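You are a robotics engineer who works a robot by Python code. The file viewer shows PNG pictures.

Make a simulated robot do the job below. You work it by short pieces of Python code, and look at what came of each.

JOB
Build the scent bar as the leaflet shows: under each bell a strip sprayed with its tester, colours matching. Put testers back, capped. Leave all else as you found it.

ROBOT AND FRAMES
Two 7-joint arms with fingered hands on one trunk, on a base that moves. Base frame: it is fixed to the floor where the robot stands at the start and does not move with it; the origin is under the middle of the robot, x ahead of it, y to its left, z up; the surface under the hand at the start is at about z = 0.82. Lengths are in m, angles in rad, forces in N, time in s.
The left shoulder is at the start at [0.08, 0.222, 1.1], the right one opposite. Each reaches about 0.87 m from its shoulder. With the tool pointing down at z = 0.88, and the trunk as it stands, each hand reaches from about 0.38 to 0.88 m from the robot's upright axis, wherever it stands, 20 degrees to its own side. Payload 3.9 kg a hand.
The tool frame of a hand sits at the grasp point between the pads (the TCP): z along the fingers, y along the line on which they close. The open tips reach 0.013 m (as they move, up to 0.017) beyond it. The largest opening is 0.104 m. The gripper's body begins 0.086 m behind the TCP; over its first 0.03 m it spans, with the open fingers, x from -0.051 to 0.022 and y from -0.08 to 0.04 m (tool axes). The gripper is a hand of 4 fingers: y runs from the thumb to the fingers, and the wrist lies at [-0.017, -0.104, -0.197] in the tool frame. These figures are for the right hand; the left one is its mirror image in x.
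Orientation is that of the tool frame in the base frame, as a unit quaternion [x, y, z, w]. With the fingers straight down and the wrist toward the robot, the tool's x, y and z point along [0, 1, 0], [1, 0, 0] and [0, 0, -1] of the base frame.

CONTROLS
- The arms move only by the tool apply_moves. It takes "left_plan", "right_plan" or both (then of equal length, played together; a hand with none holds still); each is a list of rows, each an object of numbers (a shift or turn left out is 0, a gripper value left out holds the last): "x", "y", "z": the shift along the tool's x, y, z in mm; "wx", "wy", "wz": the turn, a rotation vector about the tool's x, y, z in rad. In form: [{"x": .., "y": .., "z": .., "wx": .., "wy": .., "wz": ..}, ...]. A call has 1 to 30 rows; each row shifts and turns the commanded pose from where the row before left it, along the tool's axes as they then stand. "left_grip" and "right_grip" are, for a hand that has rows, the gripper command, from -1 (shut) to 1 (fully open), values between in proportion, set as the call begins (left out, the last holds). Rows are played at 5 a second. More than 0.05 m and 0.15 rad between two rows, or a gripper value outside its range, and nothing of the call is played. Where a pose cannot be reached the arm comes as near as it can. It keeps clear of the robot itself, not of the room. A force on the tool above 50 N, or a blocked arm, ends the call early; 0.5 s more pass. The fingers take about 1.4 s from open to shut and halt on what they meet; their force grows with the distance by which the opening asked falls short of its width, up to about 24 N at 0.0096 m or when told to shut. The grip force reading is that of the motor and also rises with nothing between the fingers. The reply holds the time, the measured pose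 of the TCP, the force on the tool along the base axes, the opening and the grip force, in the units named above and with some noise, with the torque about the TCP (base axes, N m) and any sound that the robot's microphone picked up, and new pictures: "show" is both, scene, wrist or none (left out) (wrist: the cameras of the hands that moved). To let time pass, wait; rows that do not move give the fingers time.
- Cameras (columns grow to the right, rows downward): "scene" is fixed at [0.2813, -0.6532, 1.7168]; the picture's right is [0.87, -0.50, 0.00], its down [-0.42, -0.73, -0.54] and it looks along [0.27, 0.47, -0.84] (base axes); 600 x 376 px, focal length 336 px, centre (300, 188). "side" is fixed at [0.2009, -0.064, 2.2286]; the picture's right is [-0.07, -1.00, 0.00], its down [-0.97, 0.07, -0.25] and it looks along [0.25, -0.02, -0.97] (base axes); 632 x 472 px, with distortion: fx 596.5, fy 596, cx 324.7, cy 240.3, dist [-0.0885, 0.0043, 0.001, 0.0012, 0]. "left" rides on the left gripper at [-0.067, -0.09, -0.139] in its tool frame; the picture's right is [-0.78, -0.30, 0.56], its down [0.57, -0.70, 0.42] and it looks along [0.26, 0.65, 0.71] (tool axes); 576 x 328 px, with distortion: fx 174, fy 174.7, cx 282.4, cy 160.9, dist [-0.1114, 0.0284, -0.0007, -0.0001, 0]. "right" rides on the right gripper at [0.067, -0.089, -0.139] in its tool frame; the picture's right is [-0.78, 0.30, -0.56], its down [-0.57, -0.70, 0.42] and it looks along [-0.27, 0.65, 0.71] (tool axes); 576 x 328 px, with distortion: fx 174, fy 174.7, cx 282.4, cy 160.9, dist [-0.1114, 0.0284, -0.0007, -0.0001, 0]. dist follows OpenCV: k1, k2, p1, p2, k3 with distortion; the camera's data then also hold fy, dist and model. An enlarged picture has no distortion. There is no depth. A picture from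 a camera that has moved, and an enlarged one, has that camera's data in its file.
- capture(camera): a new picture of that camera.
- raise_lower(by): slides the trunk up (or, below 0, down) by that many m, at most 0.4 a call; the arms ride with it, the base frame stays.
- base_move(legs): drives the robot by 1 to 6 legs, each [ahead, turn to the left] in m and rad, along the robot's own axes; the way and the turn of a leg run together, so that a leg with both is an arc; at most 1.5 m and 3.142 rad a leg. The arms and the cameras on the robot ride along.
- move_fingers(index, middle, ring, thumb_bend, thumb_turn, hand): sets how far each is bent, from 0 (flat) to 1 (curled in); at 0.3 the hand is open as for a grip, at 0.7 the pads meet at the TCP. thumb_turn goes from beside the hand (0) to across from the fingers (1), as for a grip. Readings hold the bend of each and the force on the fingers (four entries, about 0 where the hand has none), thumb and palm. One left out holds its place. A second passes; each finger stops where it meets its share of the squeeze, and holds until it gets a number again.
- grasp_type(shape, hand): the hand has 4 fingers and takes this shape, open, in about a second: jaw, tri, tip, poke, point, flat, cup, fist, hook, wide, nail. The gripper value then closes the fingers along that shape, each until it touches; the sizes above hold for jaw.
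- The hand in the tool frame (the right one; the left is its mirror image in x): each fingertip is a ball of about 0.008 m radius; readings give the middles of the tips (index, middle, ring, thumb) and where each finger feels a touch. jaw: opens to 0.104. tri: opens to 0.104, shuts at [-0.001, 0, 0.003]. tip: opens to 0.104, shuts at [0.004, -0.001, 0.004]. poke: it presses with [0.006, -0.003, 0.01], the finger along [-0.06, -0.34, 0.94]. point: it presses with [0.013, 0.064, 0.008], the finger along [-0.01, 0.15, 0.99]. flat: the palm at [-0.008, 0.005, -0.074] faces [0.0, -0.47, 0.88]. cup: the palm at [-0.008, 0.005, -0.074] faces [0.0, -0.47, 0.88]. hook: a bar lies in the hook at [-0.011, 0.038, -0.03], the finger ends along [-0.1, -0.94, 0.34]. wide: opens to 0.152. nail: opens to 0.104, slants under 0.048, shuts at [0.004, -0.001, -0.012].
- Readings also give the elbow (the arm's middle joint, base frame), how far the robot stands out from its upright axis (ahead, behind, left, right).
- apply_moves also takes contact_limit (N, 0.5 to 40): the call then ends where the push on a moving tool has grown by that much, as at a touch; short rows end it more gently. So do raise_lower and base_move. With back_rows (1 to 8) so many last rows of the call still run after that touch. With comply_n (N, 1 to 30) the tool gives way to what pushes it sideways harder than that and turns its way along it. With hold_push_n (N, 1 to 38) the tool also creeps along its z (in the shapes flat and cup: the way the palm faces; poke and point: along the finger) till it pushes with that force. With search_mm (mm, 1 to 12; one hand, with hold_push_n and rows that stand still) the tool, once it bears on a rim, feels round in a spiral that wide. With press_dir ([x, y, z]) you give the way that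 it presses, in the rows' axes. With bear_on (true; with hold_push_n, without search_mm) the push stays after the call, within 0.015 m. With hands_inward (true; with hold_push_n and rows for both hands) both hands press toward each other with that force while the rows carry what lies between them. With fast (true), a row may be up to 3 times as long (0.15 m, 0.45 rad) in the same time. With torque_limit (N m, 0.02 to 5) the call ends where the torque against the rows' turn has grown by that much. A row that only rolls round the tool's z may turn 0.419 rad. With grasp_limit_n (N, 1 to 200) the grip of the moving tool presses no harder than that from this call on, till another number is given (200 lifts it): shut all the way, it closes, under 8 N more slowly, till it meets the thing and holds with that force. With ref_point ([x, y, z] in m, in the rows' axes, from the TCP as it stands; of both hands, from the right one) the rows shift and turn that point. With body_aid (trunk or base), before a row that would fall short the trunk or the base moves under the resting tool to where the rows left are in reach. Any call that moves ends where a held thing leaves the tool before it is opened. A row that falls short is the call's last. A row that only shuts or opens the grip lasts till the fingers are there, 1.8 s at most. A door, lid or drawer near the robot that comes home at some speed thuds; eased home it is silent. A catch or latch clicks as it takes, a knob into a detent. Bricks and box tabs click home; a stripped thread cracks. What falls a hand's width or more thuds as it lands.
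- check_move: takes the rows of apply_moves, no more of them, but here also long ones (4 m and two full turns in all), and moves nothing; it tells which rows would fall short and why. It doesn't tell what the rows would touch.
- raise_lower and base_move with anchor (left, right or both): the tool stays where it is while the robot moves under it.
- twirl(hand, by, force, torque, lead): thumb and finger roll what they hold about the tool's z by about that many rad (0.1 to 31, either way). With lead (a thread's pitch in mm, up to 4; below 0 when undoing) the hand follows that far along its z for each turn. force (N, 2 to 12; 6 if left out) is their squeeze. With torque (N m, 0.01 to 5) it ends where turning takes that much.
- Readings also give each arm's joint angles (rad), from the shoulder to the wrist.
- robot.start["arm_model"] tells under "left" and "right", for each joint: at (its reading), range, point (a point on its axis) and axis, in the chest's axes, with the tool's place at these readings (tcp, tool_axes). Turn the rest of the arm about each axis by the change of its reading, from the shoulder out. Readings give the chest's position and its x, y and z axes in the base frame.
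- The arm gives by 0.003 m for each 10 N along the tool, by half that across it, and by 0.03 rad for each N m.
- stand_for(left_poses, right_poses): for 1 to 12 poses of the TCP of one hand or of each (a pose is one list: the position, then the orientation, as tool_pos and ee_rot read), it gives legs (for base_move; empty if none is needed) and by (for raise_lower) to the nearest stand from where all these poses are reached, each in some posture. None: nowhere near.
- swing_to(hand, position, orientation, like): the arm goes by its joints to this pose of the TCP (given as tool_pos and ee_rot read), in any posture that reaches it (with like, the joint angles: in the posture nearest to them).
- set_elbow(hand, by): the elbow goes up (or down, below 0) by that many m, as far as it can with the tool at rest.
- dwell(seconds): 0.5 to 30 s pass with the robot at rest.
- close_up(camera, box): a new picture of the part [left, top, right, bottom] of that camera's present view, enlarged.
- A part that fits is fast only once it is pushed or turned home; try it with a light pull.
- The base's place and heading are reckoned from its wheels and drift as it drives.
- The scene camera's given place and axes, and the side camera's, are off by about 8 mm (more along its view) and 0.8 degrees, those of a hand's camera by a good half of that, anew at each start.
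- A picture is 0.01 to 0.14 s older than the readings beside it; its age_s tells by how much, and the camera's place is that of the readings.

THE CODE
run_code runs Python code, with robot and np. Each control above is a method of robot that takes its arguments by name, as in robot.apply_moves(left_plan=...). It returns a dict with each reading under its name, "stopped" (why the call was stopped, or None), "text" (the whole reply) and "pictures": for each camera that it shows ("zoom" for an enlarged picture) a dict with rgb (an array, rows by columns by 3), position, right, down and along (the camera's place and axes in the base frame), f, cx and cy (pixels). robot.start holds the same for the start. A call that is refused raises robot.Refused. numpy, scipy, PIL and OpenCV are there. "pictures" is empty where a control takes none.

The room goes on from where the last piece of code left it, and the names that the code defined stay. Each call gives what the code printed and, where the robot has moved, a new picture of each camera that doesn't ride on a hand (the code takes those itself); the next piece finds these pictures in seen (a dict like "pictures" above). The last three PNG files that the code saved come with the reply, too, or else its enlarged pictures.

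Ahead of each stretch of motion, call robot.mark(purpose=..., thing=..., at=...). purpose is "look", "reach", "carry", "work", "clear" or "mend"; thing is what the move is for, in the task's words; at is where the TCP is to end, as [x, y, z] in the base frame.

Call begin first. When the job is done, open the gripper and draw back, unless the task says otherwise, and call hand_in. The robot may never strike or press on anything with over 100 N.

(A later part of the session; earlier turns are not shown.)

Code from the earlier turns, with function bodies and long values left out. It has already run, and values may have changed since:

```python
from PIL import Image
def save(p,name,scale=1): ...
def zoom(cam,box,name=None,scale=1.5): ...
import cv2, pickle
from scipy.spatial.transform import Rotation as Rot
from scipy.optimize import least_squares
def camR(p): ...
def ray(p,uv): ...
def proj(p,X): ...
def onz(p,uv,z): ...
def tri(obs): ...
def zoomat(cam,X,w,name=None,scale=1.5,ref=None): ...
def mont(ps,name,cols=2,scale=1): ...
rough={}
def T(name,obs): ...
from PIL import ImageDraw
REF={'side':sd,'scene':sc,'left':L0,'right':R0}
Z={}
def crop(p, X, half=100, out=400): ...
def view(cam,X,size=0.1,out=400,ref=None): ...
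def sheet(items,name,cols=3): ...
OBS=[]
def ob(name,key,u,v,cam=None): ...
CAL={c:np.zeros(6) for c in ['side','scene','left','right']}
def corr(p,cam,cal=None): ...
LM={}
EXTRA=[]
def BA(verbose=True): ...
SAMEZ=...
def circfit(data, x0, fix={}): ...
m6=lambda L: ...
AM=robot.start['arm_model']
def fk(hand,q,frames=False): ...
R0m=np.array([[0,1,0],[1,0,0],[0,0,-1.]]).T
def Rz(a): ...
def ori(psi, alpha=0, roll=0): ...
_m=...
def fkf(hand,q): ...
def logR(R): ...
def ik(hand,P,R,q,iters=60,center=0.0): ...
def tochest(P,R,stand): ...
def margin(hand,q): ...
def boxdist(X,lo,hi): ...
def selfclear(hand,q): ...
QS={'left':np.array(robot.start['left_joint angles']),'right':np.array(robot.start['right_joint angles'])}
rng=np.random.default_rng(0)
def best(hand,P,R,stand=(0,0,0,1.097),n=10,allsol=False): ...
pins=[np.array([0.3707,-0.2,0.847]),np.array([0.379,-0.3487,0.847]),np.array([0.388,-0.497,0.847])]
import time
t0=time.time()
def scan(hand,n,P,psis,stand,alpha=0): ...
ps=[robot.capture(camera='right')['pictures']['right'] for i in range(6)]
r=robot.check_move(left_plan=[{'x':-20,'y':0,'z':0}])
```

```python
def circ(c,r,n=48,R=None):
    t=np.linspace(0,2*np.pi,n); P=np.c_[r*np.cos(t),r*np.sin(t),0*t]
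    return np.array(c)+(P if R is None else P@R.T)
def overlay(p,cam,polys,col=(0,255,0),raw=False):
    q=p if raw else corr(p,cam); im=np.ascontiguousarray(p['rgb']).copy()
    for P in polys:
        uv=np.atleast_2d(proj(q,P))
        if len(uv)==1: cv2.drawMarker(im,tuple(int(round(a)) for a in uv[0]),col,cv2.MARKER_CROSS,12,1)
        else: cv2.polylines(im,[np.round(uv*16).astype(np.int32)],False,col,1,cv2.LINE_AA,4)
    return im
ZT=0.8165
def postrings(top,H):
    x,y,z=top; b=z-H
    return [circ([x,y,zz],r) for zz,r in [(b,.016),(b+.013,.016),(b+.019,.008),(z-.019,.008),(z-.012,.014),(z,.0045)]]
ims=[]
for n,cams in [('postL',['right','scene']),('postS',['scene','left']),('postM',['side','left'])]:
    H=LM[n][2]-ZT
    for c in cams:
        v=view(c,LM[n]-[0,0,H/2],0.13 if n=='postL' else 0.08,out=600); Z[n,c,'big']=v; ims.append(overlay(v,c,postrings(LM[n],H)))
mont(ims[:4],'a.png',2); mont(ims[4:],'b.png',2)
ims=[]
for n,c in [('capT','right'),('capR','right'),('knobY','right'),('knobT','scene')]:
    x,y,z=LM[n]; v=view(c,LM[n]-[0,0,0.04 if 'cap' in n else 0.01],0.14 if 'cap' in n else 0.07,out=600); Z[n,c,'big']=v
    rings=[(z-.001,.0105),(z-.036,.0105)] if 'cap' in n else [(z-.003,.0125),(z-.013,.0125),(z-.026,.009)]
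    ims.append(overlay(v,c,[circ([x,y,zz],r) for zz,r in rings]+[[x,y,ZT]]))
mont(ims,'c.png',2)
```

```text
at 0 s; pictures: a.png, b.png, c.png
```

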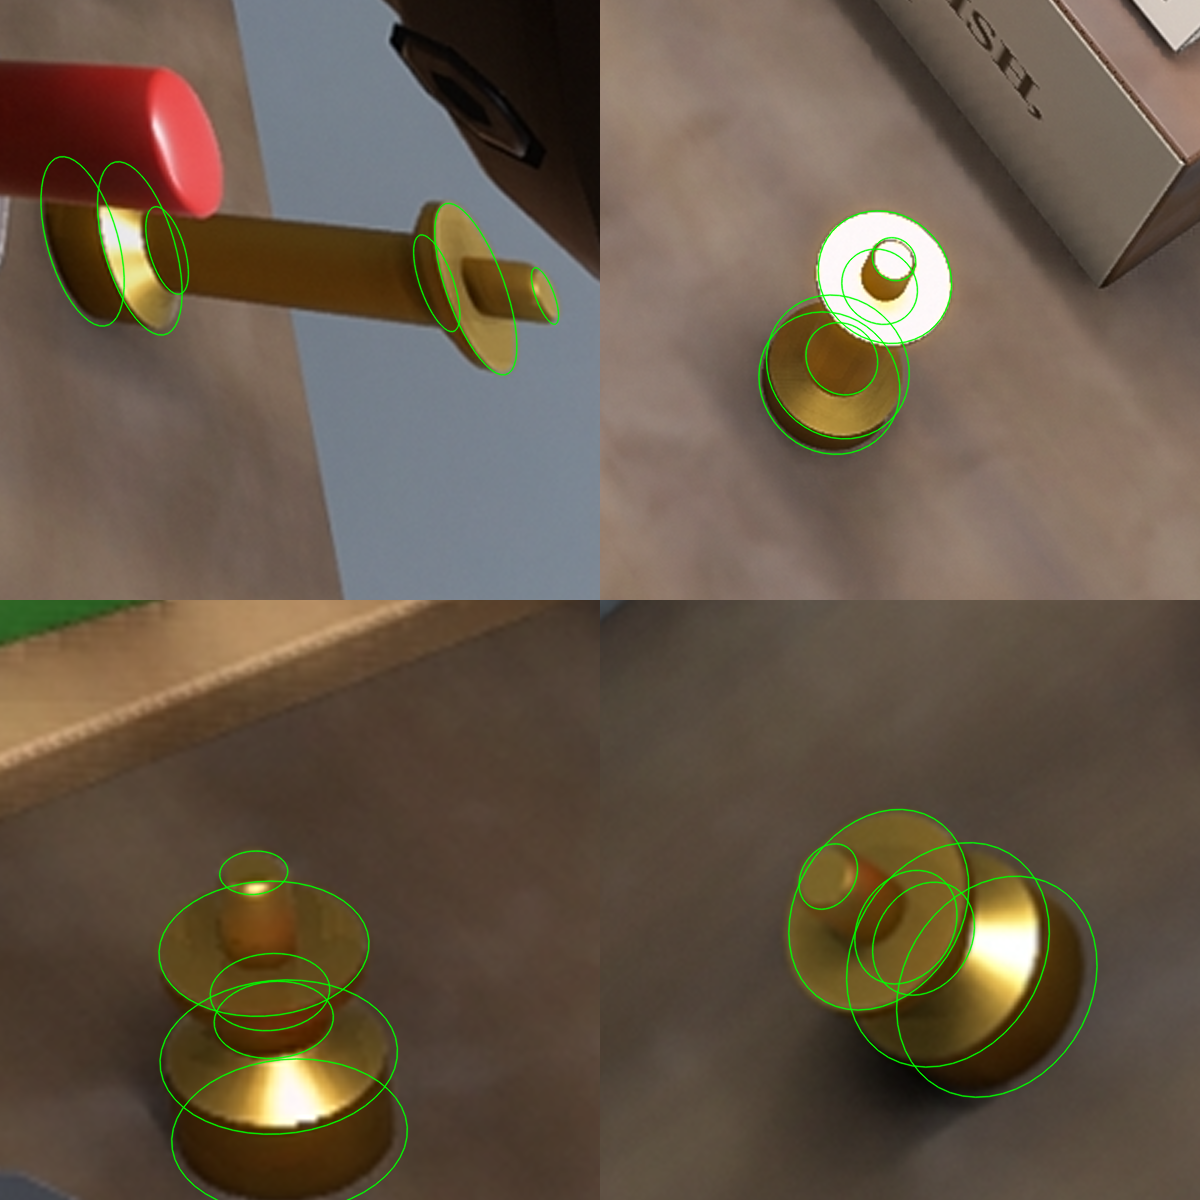

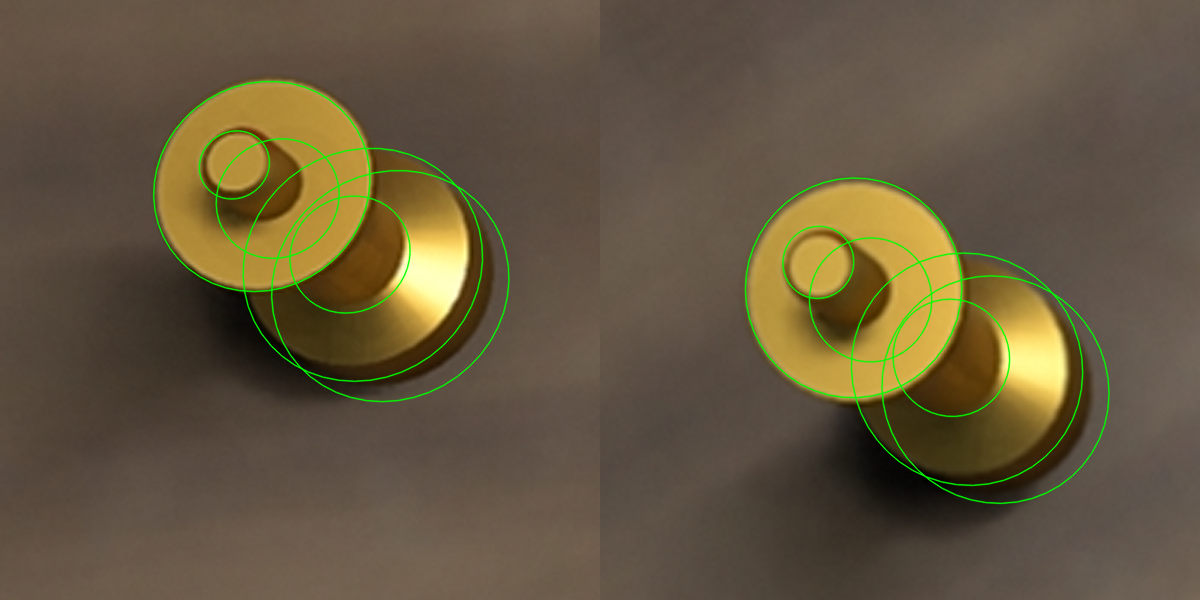

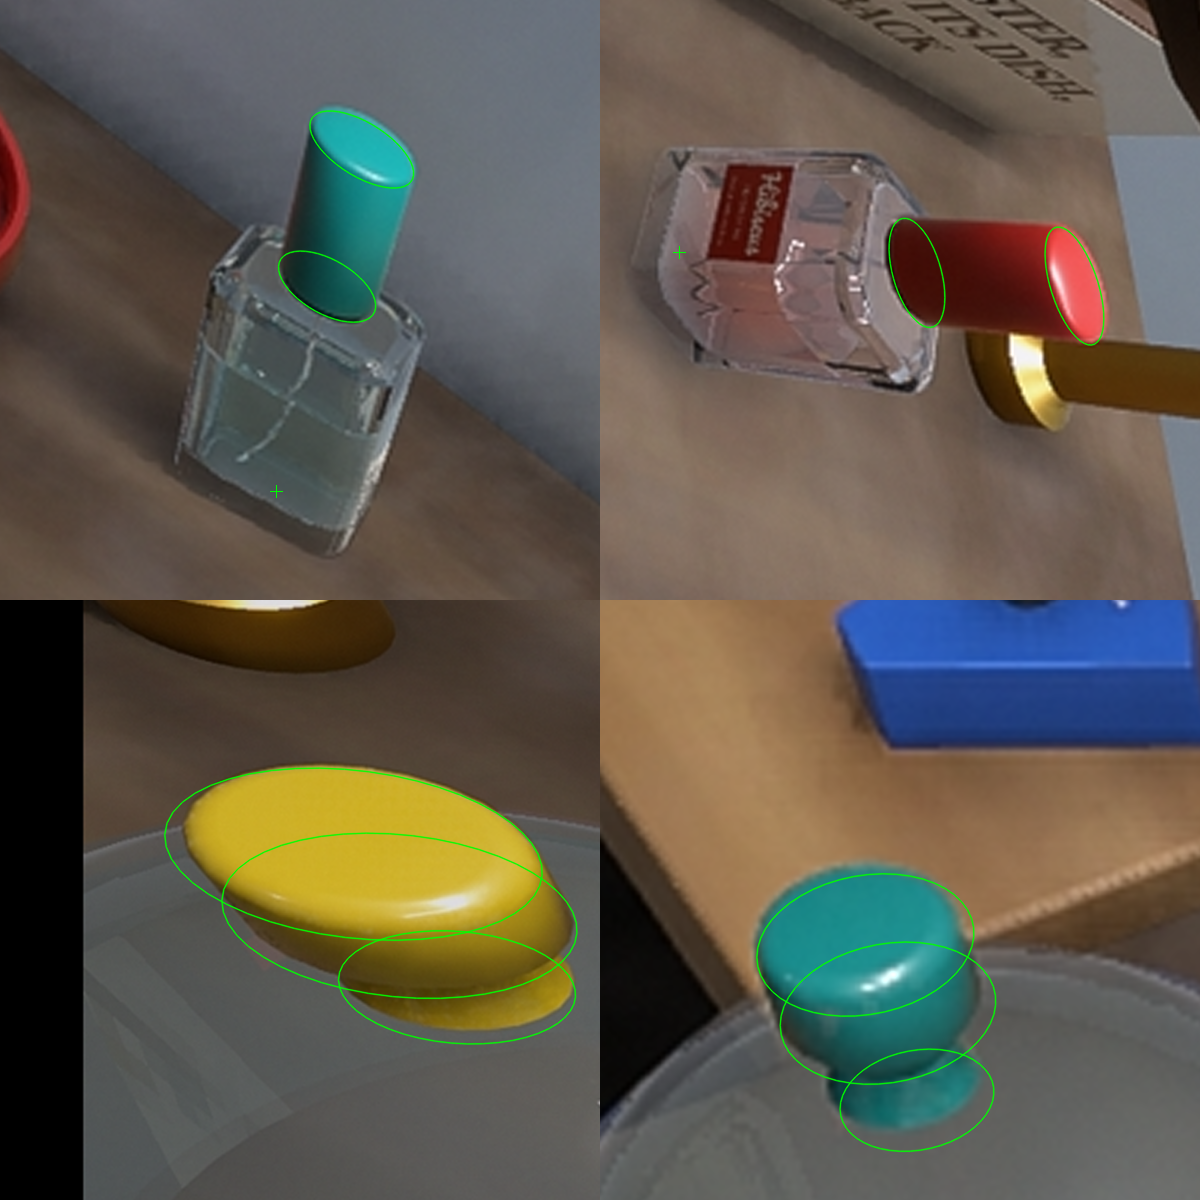

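```python
lib=r'''
from scipy.spatial.transform import Slerp
TA=np.radians(3.05); Rt_=Rz(TA)
ENV={}
def cyl(x,y,r,z0,z1): return ('cyl',np.array([x,y]),r,z0,z1)
def obox(c,h,R): return ('box',np.array(c,float),np.array(h,float),R)
def sdist(sh,X):
    if sh[0]=='cyl':
        dr=np.linalg.norm(X[:,:2]-sh[1],axis=1)-sh[2]; dz=np.maximum(sh[3]-X[:,2],X[:,2]-sh[4])
        return np.where((dr<0)&(dz<0),np.maximum(dr,dz),np.hypot(np.maximum(dr,0),np.maximum(dz,0)))
    d=np.abs((X-sh[1])@sh[3])-sh[2]
    return np.linalg.norm(np.maximum(d,0),axis=1)+np.minimum(d.max(1),0)
def seg(a,b,r,n,r2=None):
    a,b=np.array(a,float),np.array(b,float); return [(a+(b-a)*t,r+((r2 or r)-r)*t) for t in np.linspace(0,1,n)]
def handspheres(hand,op=0.104):
    S=[]; g=op/2+0.008; f=op/0.104
    for x0,x1,xs in [(0.013,0.012,0.007),(-0.012,-0.011,-0.011),(-0.037,-0.035,-0.03)]:
        xt=xs+(x1-xs)*min(f,1); zt=0.003 if f<=1 else 0.003-0.016*(op-0.104)/0.048
        mid=[(x0+xt)/2,0.03+0.03*f,-0.03]
        S+=seg([xt,g,zt],mid,0.008,4,0.011)+seg(mid,[x0,0.025,-0.08],0.011,4,0.013)
    mid=[0,-0.025-0.03*f,-0.035]
    S+=seg([0,-g,zt],mid,0.008,4,0.012)+seg(mid,[0,-0.038,-0.095],0.012,4,0.015)
    for x in(0.002,-0.03): S+=seg([x,0.018,-0.098],[x,-0.05,-0.135],0.022,4,0.028)
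    S+=seg([-0.017,-0.065,-0.145],[-0.017,-0.125,-0.225],0.043,4,0.047)
    S+=seg([0.067,-0.089,-0.139],[0.01,-0.08,-0.15],0.02,3,0.012)
    X=np.array([s[0] for s in S]); r=np.array([s[1] for s in S])
    if hand=='left': X=X*[-1,1,1]
    return X,r
def armspheres(hand,q,stand):
    p,r,pts,axs=fkf(hand,q); e=pts[3]; w=pts[5]; sg=1 if hand=='left' else 1
    w0=pts[4]+axs[4]*((w-pts[4])@axs[4])
    S=seg(pts[2],e,0.052,4,0.058)+seg(e,pts[4],0.058,3,0.046)+seg(pts[4],w0,0.046,5,0.04)+seg(w0,w,0.042,2)
    X=np.array([s[0] for s in S])@Rz(stand[2]).T+[stand[0],stand[1],stand[3]]
    return X,np.array([s[1] for s in S])
def allspheres(hand,P,R,q,stand,op):
    Xh,rh=handspheres(hand,op); Xa,ra=armspheres(hand,q,stand)
    return np.vstack([Xh@R.T+P,Xa]),np.concatenate([rh,ra]),len(rh)
def mkpath(start,wps,v=0.2,w=0.65,blend=0.04,vend=0.04,acc=0.45):
    # start (P,R); wps list of (P,R); corners rounded; returns poses at 5 Hz
    Ps=[np.array(start[0],float)]+[np.array(a[0],float) for a in wps]; Rs=[start[1]]+[a[1] for a in wps]
    L=[max(np.linalg.norm(Ps[i+1]-Ps[i]),np.linalg.norm(logR(Rs[i+1]@Rs[i].T))*v/w,1e-5) for i in range(len(wps))]
    s=np.concatenate([[0],np.cumsum(L)]); sl=Slerp(s,Rot.from_matrix(Rs)); Pa=np.array(Ps)
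    lin=lambda u:np.array([np.interp(u,s,Pa[:,k]) for k in range(3)])
    def pose(u):
        u=min(max(u,0),s[-1])
        for i in range(1,len(s)-1):
            b=min(blend,L[i-1]/2,L[i]/2)
            if abs(u-s[i])<b:
                t=(u-s[i]+b)/(2*b); a,c=s[i]-b,s[i]+b
                P=(1-t)**2*lin(a)+2*t*(1-t)*Pa[i]+t*t*lin(c)
                ra=logR(sl(a).as_matrix()@Rs[i].T); rc=logR(sl(c).as_matrix()@Rs[i].T)
                return P,Rot.from_rotvec((1-t)**2*ra+t*t*rc).as_matrix()@Rs[i]
        return lin(u),sl(u).as_matrix()
    u=np.linspace(0,s[-1],400); vv=np.minimum(v,np.minimum(np.sqrt(vend**2+2*acc*u),np.sqrt(vend**2+2*acc*0.6*(s[-1]-u))))
    t=np.concatenate([[0],np.cumsum(np.diff(u)/((vv[1:]+vv[:-1])/2))]); n=max(1,int(np.ceil(t[-1]/0.2)))
    return [pose(np.interp(t[-1]*(k+1)/n,t,u)) for k in range(n)]
def torows(start,poses):
    rows=[]; P,R=start
    for p,r in poses:
        d=R.T@(p-P)*1000; w=logR(R.T@r)
        rows.append(dict(x=float(d[0]),y=float(d[1]),z=float(d[2]),wx=float(w[0]),wy=float(w[1]),wz=float(w[2]))); P,R=p,r
    return rows
def simpath(hand,poses,q=None,stand=None,op=0.104,ignore=(),held=None,other=None,quiet=False,center=0.05):
    q=np.array(ST[hand+'_joint angles'] if q is None else q); stand=curstand() if stand is None else stand
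    worst={}; mm=9; me=0; ms=9; dq=0; ez=9
    for k,(P,R) in enumerate(poses):
        Pc,Rc=tochest(P,R,stand); q2,e=ik(hand,Pc,Rc,q,12,center); dq=max(dq,np.abs(q2-q).max()); q=q2
        me=max(me,e); mm=min(mm,margin(hand,q)); ms=min(ms,selfclear(hand,q))
        X,r,nh=allspheres(hand,P,R,q,stand,op); ez=min(ez,X[nh+3,2])
        if held is not None: X=np.vstack([X,held[0]@R.T+P]); r=np.concatenate([r,held[1]])
        for n,sh in ENV.items():
            if n in ignore: continue
            d=sdist(sh,X)-r; i=d.argmin()
            if d[i]<worst.get(n,(9,))[0]: worst[n]=(d[i],k,'hand' if i<nh else('arm' if i<len(r)-(0 if held is None else len(held[1])) else 'held'))
        if other is not None:
            d=(np.linalg.norm(X[:,None]-other[0][None],axis=2)-r[:,None]-other[1][None]); 
            if d.min()<worst.get('other',(9,))[0]: worst['other']=(d.min(),k,'hand' if d.min(1).argmin()<nh else 'arm')
    near=sorted([(round(float(v[0])*1000),n,v[1],v[2]) for n,v in worst.items() if v[0]<0.035])
    if not quiet: print(hand,'rows',len(poses),'ikerr %.3f margin %.2f self %.3f dq %.2f elbowz %.2f'%(me,mm,ms,dq,ez),near,'q',np.round(q,2))
    return q,dict(err=me,margin=mm,self=ms,dq=dq,near=near,ez=ez)
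def curstand():
    c=ST['chest position']; ax=np.array(ST['chest axes']); return (c[0],c[1],np.arctan2(ax[0][1],ax[0][0]),c[2])
def meas(hand,st=None):
    st=st or ST; return np.array(st[hand+'_tool_pos']),Rot.from_quat(st[hand+'_ee_rot']).as_matrix()
def otherS(hand,op=None):
    o='left' if hand=='right' else 'right'; P,R=meas(o)
    return allspheres(o,P,R,np.array(ST[o+'_joint angles']),curstand(),ST[o+'_opening'] if op is None else op)[:2]
LOG=[]
def upd(r,hands=('left','right'),quiet=False):
    global ST
    ST=r; LOG.append({k:v for k,v in r.items() if k!='pictures'})
    if quiet: return r
    extra={k:v for k,v in r.items() if k not in robot.start and k!='pictures'}
    print('t',r['t'],'stopped:',r['stopped'],extra if extra else '')
    for h in hands:
        P,R=meas(h); print(' ',h,P,'dcmd',np.round((P-CMD[h][0])*1000,1),np.round(np.degrees(logR(R@CMD[h][1].T)),1),'F',r[h+'_ft_force'],'T',r[h+'_torque'],'op',r[h+'_opening'],'gf',r[h+'_gripper_force'],'ff',r[h+'_finger forces'],'\n     q',r[h+'_joint angles'],'elbow',r[h+'_elbow'],'chestz',r['chest position'][2])
    return r
ZR=dict(x=0.,y=0.,z=0.,wx=0.,wy=0.,wz=0.)
def play(left=None,right=None,check=True,quiet=False,**kw):
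    # left/right: lists of poses
    pl={h:list(p) for h,p in(('left',left),('right',right)) if p is not None}
    n=max(len(p) for p in pl.values())
    for h in pl: pl[h]+= [pl[h][-1]]*(n-len(pl[h]))
    m=int(np.ceil(n/30)); sz=int(np.ceil(n/m))
    for i in range(0,n,sz):
        args={h+'_plan':torows(CMD[h],pl[h][i:i+sz]) for h in pl}
        if check:
            c=robot.check_move(**args)
            if 'fall short' in c['text']: print('CHECK:',c['text']); return None
        r=robot.apply_moves(**args,**kw)
        for h in pl: CMD[h]=pl[h][min(i+sz,n)-1]
        upd(r,tuple(pl),quiet=(quiet or i+sz<n) and not r['stopped'])
        if r['stopped']: return r
    return r
def chk(left=None,right=None):
    pl={h:list(p) for h,p in(('left',left),('right',right)) if p is not None}
    n=max(len(p) for p in pl.values())
    for h in pl: pl[h]+= [pl[h][-1]]*(n-len(pl[h]))
    idx=sorted(set(np.round(np.linspace(0,n-1,min(n,30))).astype(int)))
    c=robot.check_move(**{h+'_plan':torows(CMD[h],[pl[h][i] for i in idx]) for h in pl})
    print('check:',' | '.join(l for l in c['text'].split('\n') if 'fingertips' not in l))
def hold(hand,n): return [CMD[hand]]*n
def V(*a): return np.array(a,float)
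def up(h): return np.array([0,0,h])
def g2(op): return float(np.clip(2*op/0.104-1,-1,1))
'''
open('lib.py','w').write(lib); exec(lib)
ST=robot.start
CMD={h:(meas(h)[0],ori(0)) for h in('left','right')}
def setenv():
    ENV['table']=obox([0.528,-0.062,ZT-0.03],[0.277,0.552,0.03],Rt_)
    ENV['wall']=obox([0.915,-0.05,1.2],[0.1,1.5,1.2],Rt_)
    ENV['lbox']=obox([0.708,-0.297,ZT+0.043],[0.112,0.228,0.043],Rt_)
    a=np.arctan2(0.27,0.158); ENV['leaflet']=obox([0.683,-0.299,1.035],[0.158,0.211,0.003],Rt_@Rot.from_rotvec([0,-a,0]).as_matrix())
    ENV['board']=obox([0.379,-0.3487,ZT+0.009],[0.044,0.219,0.009],Rt_)
    ENV['rail']=obox([0.329,0.198,ZT+0.011],[0.025,0.149,0.011],Rt_)
    ENV['table2']=obox([0.6,0.85,0.86],[0.2,0.35,0.05],Rt_)
    for n in 'SML': p=LM['post'+n]; ENV['post'+n]=cyl(p[0],p[1],0.015,ZT,p[2])
    for n in 'RYT':
        p=LM['knob'+n]; ENV['bell'+n]=cyl(p[0],p[1],0.055,ZT,ZT+0.075); ENV['knob'+n]=cyl(p[0],p[1],0.012,ZT,p[2])
        p=LM['cap'+n]; ENV['bot'+n]=cyl(p[0],p[1],0.025,ZT,ZT+0.063); ENV['cap'+n]=cyl(p[0],p[1],0.0105,ZT,p[2])
    for n,p in dict(R=(0.6802,0.2909),Y=(0.6951,0.0242),T=(0.5205,-0.0007)).items(): ENV['dish'+n]=cyl(*p,0.06,ZT,ZT+0.026)
setenv()
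st=(0,0,-0.42,1.177)
def moved(hand,st):
    P,R=meas(hand); return Rz(st[2])@P+up(st[3]-1.097),Rz(st[2])@R
for psi in [-60,-30,0,30,60]:
  for psi2 in [psi,psi+30]:
    pL=LM['postL']-up(0.032); s0=moved('right',st); pp=V(0.379,-0.3487,0.8965)
    ps=mkpath(s0,[(pL+up(0.09),ori(psi)),(pL,ori(psi))])+mkpath((pL,ori(psi)),[(pL+up(0.09),ori(psi)),(pp+up(0.05),ori(psi2)),(pp,ori(psi2))])
    print(psi,psi2,end=' '); simpath('right',ps,stand=st,op=0.05,ignore=['postL'])
```

```text
-60 -60 right rows 24 ikerr 0.000 margin 0.41 self 0.150 dq 0.16 elbowz 1.19 [(31, 'lbox', 11, 'hand')] q [ 1.56  1.15 -1.67  2.08 -2.15  1.42 -1.14]
-60 -30 right rows 24 ikerr 0.000 margin 0.32 self 0.150 dq 0.18 elbowz 1.19 [(31, 'lbox', 11, 'hand')] q [ 1.42  1.36 -1.56  2.18 -2.25  1.08 -1.67]
-30 -30 right rows 24 ikerr 0.000 margin 0.32 self 0.158 dq 0.17 elbowz 1.17 [(11, 'lbox', 11, 'hand'), (22, 'leaflet', 11, 'hand')] q [ 1.35  1.37 -1.48  2.18 -2.26  1.11 -1.69]
-30 0 right rows 24 ikerr 0.000 margin 0.39 self 0.158 dq 0.16 elbowz 1.17 [(11, 'lbox', 11, 'hand'), (22, 'leaflet', 11, 'hand')] q [ 1.26  1.5  -1.47  2.1  -2.    0.68 -2.44]
0 0 right rows 24 ikerr 0.059 margin 0.03 self 0.159 dq 0.32 elbowz 1.20 [(10, 'lbox', 11, 'hand'), (15, 'leaflet', 11, 'hand')] q [ 1.23  1.5  -1.43  2.1  -2.    0.69 -2.45]
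0 30 right rows 24 ikerr 0.061 margin 0.03 self 0.150 dq 0.56 elbowz 1.20 [(10, 'lbox', 11, 'hand'), (15, 'leaflet', 11, 'hand')] q [ 1.95  1.38 -2.34  2.04 -1.68  0.22 -2.97]
30 30 right rows 24 ikerr 0.167 margin 0.03 self 0.120 dq 1.36 elbowz 1.20 [(0, 'lbox', 11, 'hand'), (10, 'leaflet', 11, 'hand')] q [ 2.17  1.09 -2.54  2.02 -2.83 -0.1  -1.54]
30 60 right rows 24 ikerr 0.167 margin 0.03 self 0.120 dq 1.36 elbowz 1.20 [(0, 'lbox', 11, 'hand'), (10, 'leaflet', 11, 'hand')] q [ 2.11  0.96 -2.54  1.78 -2.83 -0.58 -1.88]
60 60 right rows 28 ikerr 0.191 margin 0.03 self 0.110 dq 1.50 elbowz 1.14 [(2, 'lbox', 15, 'hand'), (7, 'leaflet', 15, 'hand')] q [ 2.11  0.96 -2.54  1.78 -2.83 -0.58 -1.88]
60 90 right rows 28 ikerr 0.191 margin 0.03 self 0.110 dq 1.50 elbowz 1.14 [(2, 'lbox', 15, 'hand'), (7, 'leaflet', 15, 'hand')] q [ 2.04  0.77 -2.54  1.53 -2.83 -0.99 -2.19]
at 0 s; pictures: none, as the robot has not moved
```

```python
for o in OBS: o[2]['era']=0
robot.mark(purpose='reach',thing='stand from which posts and board are in reach',at=[0.44,-0.25,1.06])
r=robot.raise_lower(by=0.08); print(r['stopped'])
r=robot.base_move(legs=[[0,-0.42]]); print(r['text']); upd(r,quiet=True)
th=curstand()[2]; print(curstand())
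for h in('left','right'): CMD[h]=meas(h); print(h,np.degrees(logR(CMD[h][1]@ori(np.degrees(th)).T)))
```

```text
None
t: 3.6
left_tool_pos: [0.5954, 0.1147, 1.1539]
left_ee_rot: [0.835, 0.551, 0.001, 0.0]
left_ft_force: [-0.2, 0.0, -0.3]
left_torque: [0.03, -0.02, 0.0]
left_opening: 0.1038
left_gripper_force: 0.1
left_shape: jaw
left_bend: [0.3, 0.3, 0.3, 0.3, 0.98]
left_finger forces: [0.0, 0.0, 0.0, 0.0, 0.1, 0.0]
left_fingertips: [[-0.0119, 0.0589, 0.0024], [0.0113, 0.0599, 0.004], [0.0356, 0.0603, -0.0001], [-0.0003, -0.0603, 0.0016]]
left_joint angles: [0.531, 0.942, 0.229, 2.213, 1.018, -1.995, 0.543]
left_elbow: [0.3778, 0.3246, 1.0589]
right_tool_pos: [0.4432, -0.243, 1.0612]
right_ee_rot: [0.836, 0.549, -0.001, 0.0]
right_ft_force: [0.7, -0.5, -0.1]
right_torque: [0.0, 0.0, 0.03]
right_opening: 0.1037
right_gripper_force: 0.0
right_shape: jaw
right_bend: [0.3, 0.3, 0.3, 0.3, 0.98]
right_finger forces: [0.0, 0.1, 0.0, 0.0, 0.1, 0.0]
right_fingertips: [[0.0118, 0.0594, 0.003], [-0.011, 0.0599, 0.0032], [-0.0348, 0.0599, -0.0002], [-0.0001, -0.0597, 0.0011]]
right_joint angles: [1.316, 1.011, -0.897, 2.007, -2.053, 1.604, -1.951]
right_elbow: [0.1371, -0.4879, 1.2028]
trunk travel left (down, up): [-0.63, 0.31]
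robot x, y, heading: [-0.0009, 0.0024, -0.406]
stands out: [0.58, 0.242, 0.526, 0.464]
chest position: [0.0005, -0.0006, 1.1767]
chest axes: [[0.9186, -0.3953, -0.0003], [0.3953, 0.9186, 0.0005], [0.0, -0.0006, 1.0]]
(0.0005, -0.0006, np.float64(-0.4063754842024179), 1.1767)
left [ 0.063  -0.0957  0.1237]
right [-0.063   0.0957 -0.1307]
at 4 s; pictures: scene, side
```

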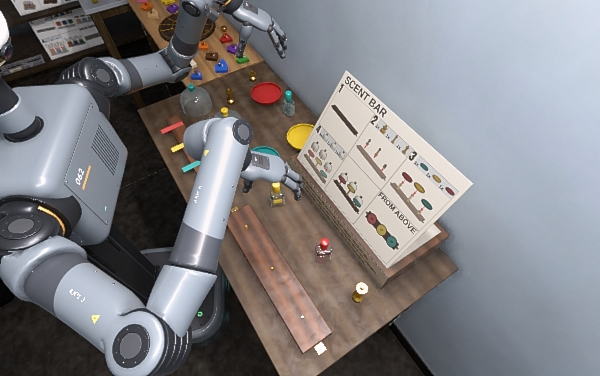

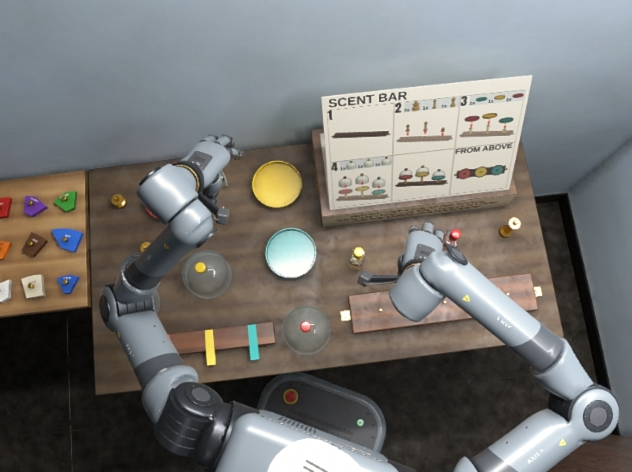

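```python
for h in('left','right'): CMD[h]=(meas(h)[0],ori(np.degrees(-0.4064)))
SID=[0]
def snap(cam):
    p=robot.capture(camera=cam)['pictures'][cam]; SID[0]+=1; p['sid']=(len(LOG),); REF[cam]=p; return p
def cview(cam,X,size=0.08,out=400):
    # view centred on the calibrated projection of X
    ref=REF[cam]; q=corr(ref,cam); d=np.linalg.norm(np.array(X)-q['position']); c=camR(q).T@(np.array(X)-q['position'])
    Xn=np.array(ref['position'])+camR(ref)@c
    v=view(cam,Xn,size,out); v['sid']=ref.get('sid',(0,)); v['era']=1; return v
def visible(cam,X,m=8):
    ref=REF[cam]; q=corr(ref,cam); c=camR(q).T@(np.array(X)-q['position'])
    if c[2]<0.03 or np.hypot(c[0],c[1])/c[2]>2.2: return False
    u,v=proj(q,X); H,W=ref['rgb'].shape[:2]; return m<u<W-m and m<v<H-m
SH={}
def lmsheet(items,name,size=0.06,cols=4,out=300):
    ims=[]; SH[name]=dict(items=[],out=out,cols=cols)
    for n,cam in items:
        X=LM.get(n,rough.get(n))
        if not visible(cam,X): continue
        v=cview(cam,X,size,out); SH[name]['items'].append((n,cam,v))
        im=Image.fromarray(v['rgb'].copy()); ImageDraw.Draw(im).text((4,4),n+' '+cam,fill=(255,255,255)); ims.append(np.array(im))
    mont(ims,name,cols)
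def click(name,pts):
    s=SH[name]; out=s['out']
    for p in pts:
        u,v=p[-2:]; n,cam,pic=s['items'][int(v//out)*s['cols']+int(u//out)]
        OBS.append((p[0] if len(p)==3 else n,cam,{k:x for k,x in pic.items() if k!='rgb'},(u%out,v%out)))
rough['pin1'],rough['pin3']=pins[0],pins[2]
L1=snap('left');R1=snap('right'); snap('side'); snap('scene')
mont([L1,R1],'a.png',1,2)
lmsheet([(n,'right') for n in ['capY','capR','capT','postL','pin1','pin2','pin3','screwL','knobR','knobY','bLa','bRa']],'b.png')
lmsheet([(n,'left') for n in ['capT','capY','capR','knobY','knobR','postM','pin1','screwL','bLa','sTb']]+[('capY','side'),('pin3','side'),('pin1','scene'),('postM','scene'),('screwL','scene'),('knobY','scene')],'c.png')
```

```text
at 4 s; pictures: a.png, b.png, c.png
```

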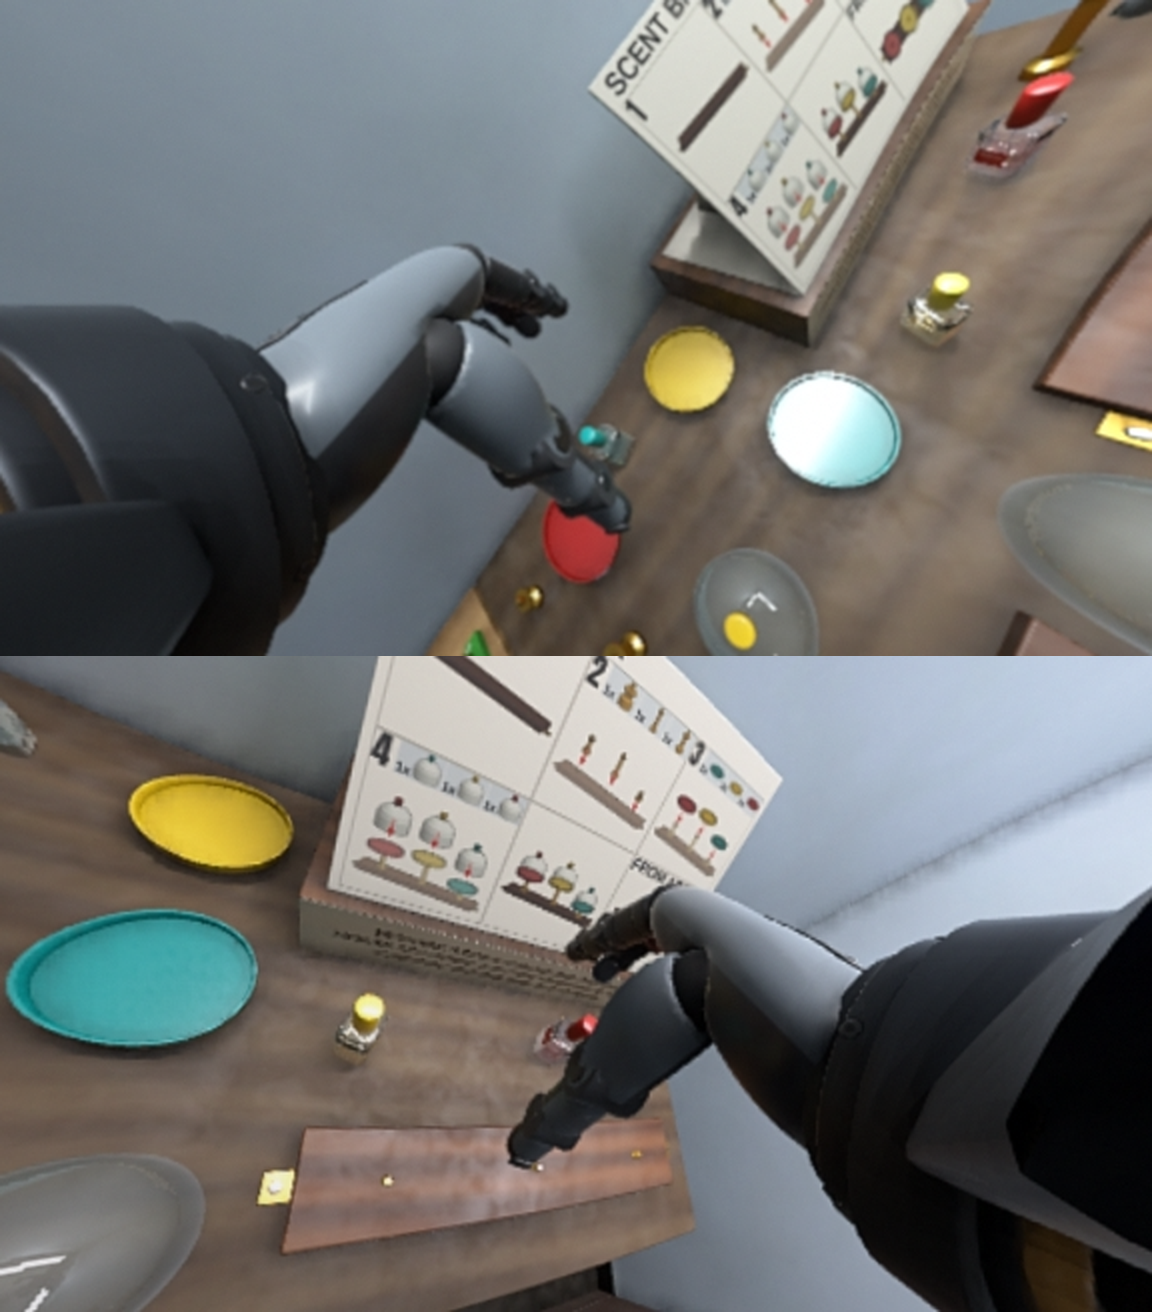

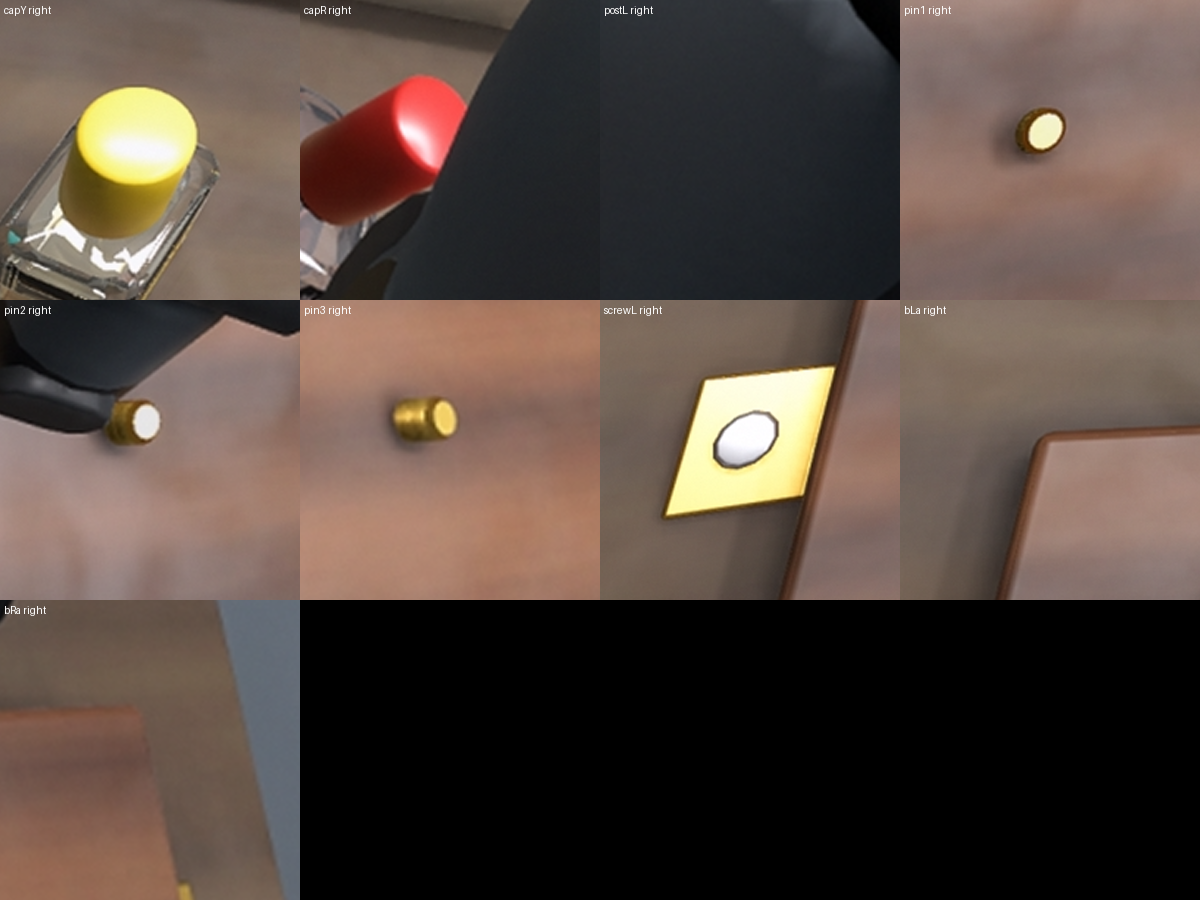

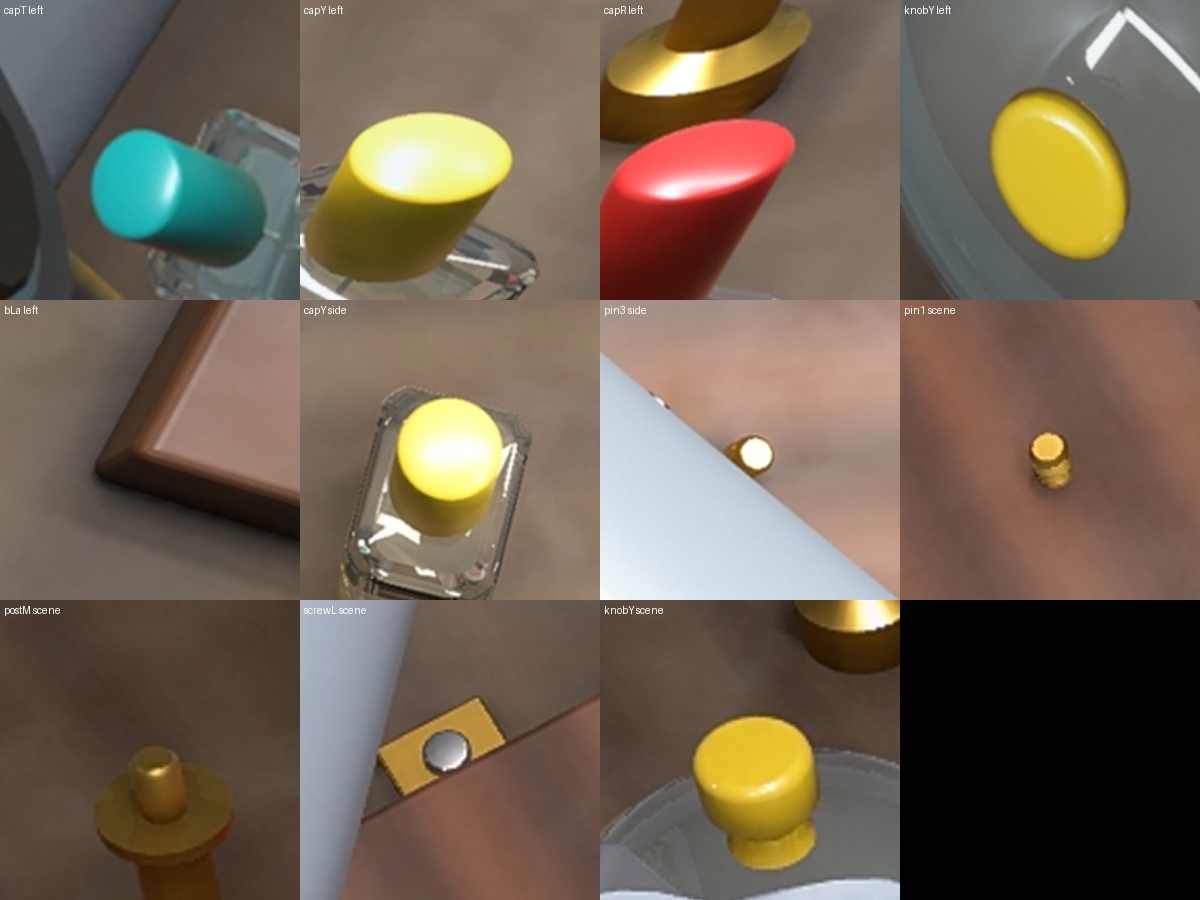

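```python
ob('pin1',('pin1','side'),1006,598); ob('pin3',('pin3','scene'),1003,998)
click('b.png',[(137,134),(434,120),(1045,130),(146,422),(443,417),(746,439),(1044,438),('tabLa',704,379),('tabLb',665,517),(140,709)])
click('c.png',[(134,184),(431,157),(706,157),(1056,180),(140,452),(450,448),(756,453),(1048,446),(154,759),(447,749),('tabLa',479,698),('tabLb',379,750),(1055,752)])
ERA=np.zeros(3)
def BA(verbose=True,show=None):
    global ERA
    names=sorted({o[0] for o in OBS if sum(1 for q in OBS if q[0]==o[0])>1 or any(e[0]==o[0] for e in EXTRA)})
    obs=[o for o in OBS if o[0] in names]; cams=list(CAL)
    pk=lambda o:(o[1],o[2].get('sid',(-1,)))
    shots=sorted({pk(o) for o in obs if o[1] in('left','right')},key=str); ns=len(shots)
    X0=[LM[n] if n in LM else tri([(corr(o[2],o[1]),o[3]) for o in obs if o[0]==n])[0] for n in names]
    x0=np.concatenate([np.concatenate([CAL[c] for c in cams]),ERA,np.zeros(6*ns),np.ravel(X0)])
    dc=np.array([camR(o[2]).T@ray(o[2],o[3])[1] for o in obs]); Rs=np.array([camR(o[2]) for o in obs]); Ps=np.array([o[2]['position'] for o in obs],float)
    ci=np.array([cams.index(o[1]) for o in obs]); li=np.array([names.index(o[0]) for o in obs]); si=np.array([shots.index(pk(o)) if pk(o) in shots else -1 for o in obs])
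    e0=np.array([o[1] in('left','right') and o[2].get('era',1)==0 for o in obs])
    sg=np.array([0.0008 if o[0][0]=='b' or o[0].startswith('knob') or o[0]=='tcorner' else 0.0004 for o in obs])
    def res(x,raw=False):
        C=x[:24].reshape(4,6); E=x[24:27]; Sx=np.vstack([x[27:27+6*ns].reshape(-1,6),np.zeros(6)]); X=x[27+6*ns:].reshape(-1,3)
        c=C[ci]+Sx[si]
        P=Ps+np.einsum('nij,nj->ni',Rs,c[:,:3]); d=np.einsum('nij,nj->ni',Rs,Rot.from_rotvec(c[:,3:]).apply(dc))
        P[e0]=P[e0]@Rz(E[2]).T+[E[0],E[1],0]; d[e0]=d[e0]@Rz(E[2]).T
        e=np.cross(X[li]-P,d)
        if raw: return np.linalg.norm(e,axis=1)
        r=[(e/sg[:,None]).ravel(),E/[.002,.002,.008]]
        for k,cn in enumerate(cams):
            r.append(C[k]/(np.array([.006,.006,.012,.009,.009,.009]) if cn in('side','scene') else np.array([.003,.003,.005,.005,.005,.005])))
        r.append((Sx[:-1]/np.array([.0006,.0006,.0006,.0015,.0015,.0015])).ravel())
        for n,Xe,s_ in EXTRA:
            if n in names: r.append((X[names.index(n)]-Xe)/s_)
        for grp in SAMEZ:
            g=[names.index(n) for n in grp if n in names]
            if len(g)>1: r.append((X[g,2]-X[g,2].mean())/0.0003)
        return np.concatenate(r)
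    s=least_squares(res,x0,loss='soft_l1',f_scale=2.0,x_scale=0.001)
    for k,c in enumerate(cams): CAL[c]=s.x[6*k:6*k+6]
    ERA=s.x[24:27]
    for n,X in zip(names,s.x[27+6*ns:].reshape(-1,3)): LM[n]=X
    e=res(s.x,True); cov=np.linalg.pinv(s.jac.T@s.jac); sd_=np.sqrt(np.diag(cov))
    for k,c in enumerate(cams): print(c,np.round(CAL[c][:3]*1000,1),np.round(np.degrees(CAL[c][3:]),2),'+-',np.round(sd_[6*k:6*k+3]*1000,1))
    for n in (names if show is None else show): print(n,LM[n],'+-',np.round(sd_[27+6*ns+3*names.index(n):][:3]*1000,1))
    print('era',ERA,'rms mm %.2f'%(np.sqrt((e**2).mean())*1000),'bad',[(o[0],o[1],round(float(ee)*1000,1)) for o,ee in zip(obs,e) if ee>0.0009], 'shots',np.abs(s.x[27:27+6*ns].reshape(-1,6)).max(0))
KEY=['pin1','pin2','pin3','postS','postM','postL','capR','capY','capT','knobR','knobY','knobT','tabLa','bLa','sRa','tcorner']
BA(show=KEY)
```

```text
Traceback (most recent call last):
  File "code22", line 4, in <module>
    click('c.png',[(134,184),(431,157),(706,157),(1056,180),(140,452),(450,448),(756,453),(1048,446),(154,759),(447,749),('tabLa',479,698),('tabLb',379,750),(1055,752)])
    ~~~~~^^^^^^^^^^^^^^^^^^^^^^^^^^^^^^^^^^^^^^^^^^^^^^^^^^^^^^^^^^^^^^^^^^^^^^^^^^^^^^^^^^^^^^^^^^^^^^^^^^^^^^^^^^^^^^^^^^^^^^^^^^^^^^^^^^^^^^^^^^^^^^^^^^^^^^^^^^^^^^^^
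  File "code21", line 27, in click
    u,v=p[-2:]; n,cam,pic=s['items'][int(v//out)*s['cols']+int(u//out)]
                          ~~~~~~~~~~^^^^^^^^^^^^^^^^^^^^^^^^^^^^^^^^^^^
IndexError: list index out of range
at 4 s; pictures: none, as the robot has not moved
```

```python
click('c.png',[(755,752)])
ERA=np.zeros(3)
def BA(verbose=True,show=None):
    global ERA
    names=sorted({o[0] for o in OBS if sum(1 for q in OBS if q[0]==o[0])>1 or any(e[0]==o[0] for e in EXTRA)})
    obs=[o for o in OBS if o[0] in names]; cams=list(CAL)
    pk=lambda o:(o[1],o[2].get('sid',(-1,)))
    shots=sorted({pk(o) for o in obs if o[1] in('left','right')},key=str); ns=len(shots)
    X0=[LM[n] if n in LM else tri([(corr(o[2],o[1]),o[3]) for o in obs if o[0]==n])[0] for n in names]
    x0=np.concatenate([np.concatenate([CAL[c] for c in cams]),ERA,np.zeros(6*ns),np.ravel(X0)])
    dc=np.array([camR(o[2]).T@ray(o[2],o[3])[1] for o in obs]); Rs=np.array([camR(o[2]) for o in obs]); Ps=np.array([o[2]['position'] for o in obs],float)
    ci=np.array([cams.index(o[1]) for o in obs]); li=np.array([names.index(o[0]) for o in obs]); si=np.array([shots.index(pk(o)) if pk(o) in shots else -1 for o in obs])
    e0=np.array([o[1] in('left','right') and o[2].get('era',1)==0 for o in obs])
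    sg=np.array([0.0008 if o[0][0]=='b' or o[0].startswith('knob') or o[0]=='tcorner' else 0.0004 for o in obs])
    def res(x,raw=False):
        C=x[:24].reshape(4,6); E=x[24:27]; Sx=np.vstack([x[27:27+6*ns].reshape(-1,6),np.zeros(6)]); X=x[27+6*ns:].reshape(-1,3)
        c=C[ci]+Sx[si]
        P=Ps+np.einsum('nij,nj->ni',Rs,c[:,:3]); d=np.einsum('nij,nj->ni',Rs,Rot.from_rotvec(c[:,3:]).apply(dc))
        P[e0]=P[e0]@Rz(E[2]).T+[E[0],E[1],0]; d[e0]=d[e0]@Rz(E[2]).T
        e=np.cross(X[li]-P,d)
        if raw: return np.linalg.norm(e,axis=1)
        r=[(e/sg[:,None]).ravel(),E/[.002,.002,.008]]
        for k,cn in enumerate(cams):
            r.append(C[k]/(np.array([.006,.006,.012,.009,.009,.009]) if cn in('side','scene') else np.array([.003,.003,.005,.005,.005,.005])))
        r.append((Sx[:-1]/np.array([.0006,.0006,.0006,.0015,.0015,.0015])).ravel())
        for n,Xe,s_ in EXTRA:
            if n in names: r.append((X[names.index(n)]-Xe)/s_)
        for grp in SAMEZ:
            g=[names.index(n) for n in grp if n in names]
            if len(g)>1: r.append((X[g,2]-X[g,2].mean())/0.0003)
        return np.concatenate(r)
    s=least_squares(res,x0,loss='soft_l1',f_scale=2.0,x_scale=0.001)
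    for k,c in enumerate(cams): CAL[c]=s.x[6*k:6*k+6]
    ERA=s.x[24:27]
    for n,X in zip(names,s.x[27+6*ns:].reshape(-1,3)): LM[n]=X
    e=res(s.x,True); cov=np.linalg.pinv(s.jac.T@s.jac); sd_=np.sqrt(np.diag(cov))
    for k,c in enumerate(cams): print(c,np.round(CAL[c][:3]*1000,1),np.round(np.degrees(CAL[c][3:]),2),'+-',np.round(sd_[6*k:6*k+3]*1000,1))
    for n in (names if show is None else show): print(n,LM[n],'+-',np.round(sd_[27+6*ns+3*names.index(n):][:3]*1000,1))
    print('era',ERA,'rms mm %.2f'%(np.sqrt((e**2).mean())*1000),'bad',[(o[0],o[1],round(float(ee)*1000,1)) for o,ee in zip(obs,e) if ee>0.0009], 'shots',np.abs(s.x[27:27+6*ns].reshape(-1,6)).max(0))
KEY=['pin1','pin2','pin3','postS','postM','postL','capR','capY','capT','knobR','knobY','knobT','tabLa','bLa','sRa','tcorner']
BA(show=KEY)
```

```text
side [-3.6  1.4  9.7] [-0.26 -0.25 -0.84] +- [3.  4.1 6.4]
scene [  9.5   1.6 -11.1] [ 0.6 -0.1 -0.8] +- [3.9 3.1 5.1]
left [-1.2 -2.9 -0.8] [ 0.24 -0.02  0.13] +- [2.3 2.4 3.3]
right [-2.8  4.2 -5.3] [-0.13  0.08  0.13] +- [2.3 2.3 3.3]
pin1 [ 0.3722 -0.1991  0.8448] +- [2.7 2.5 4.2]
pin2 [ 0.3818 -0.3494  0.8447] +- [2.9 3.  4.2]
pin3 [ 0.3914 -0.4994  0.8446] +- [3.1 3.7 4.2]
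postS [0.6773 0.4226 0.8562] +- [3.9 3.8 4.2]
postM [0.5451 0.3403 0.8818] +- [3.3 3.3 4. ]
postL [ 0.5481 -0.5216  0.9062] +- [3.3 3.8 3.9]
capR [ 0.5266 -0.3769  0.9148] +- [3.1 3.1 3.8]
capY [ 0.4968 -0.1532  0.9148] +- [2.8 2.4 3.8]
capT [0.7139 0.1767 0.9147] +- [3.7 2.8 3.8]
knobR [ 0.3367 -0.0258  0.9189] +- [2.7 2.3 3.8]
knobY [0.4808 0.2031 0.9189] +- [3.  2.7 3.8]
knobT [0.4216 0.3746 0.9189] +- [3.1 3.4 3.8]
tabLa [ 0.3779 -0.1067  0.8162] +- [2.7 2.3 4.2]
bLa [ 0.4117 -0.1276  0.832 ] +- [2.8 2.3 4.3]
sRa [0.3424 0.3108 0.8345] +- [3.  3.  4.1]
tcorner [0.7734 0.5101 0.8129] +- [4.5 4.4 4.6]
era [ 0.0002 -0.0011  0.0124] rms mm 0.28 bad [('tabLb', 'scene', 1.0)] shots [0.0002 0.0001 0.0004 0.0003 0.0002 0.0007]
at 4 s; pictures: none, as the robot has not moved
```

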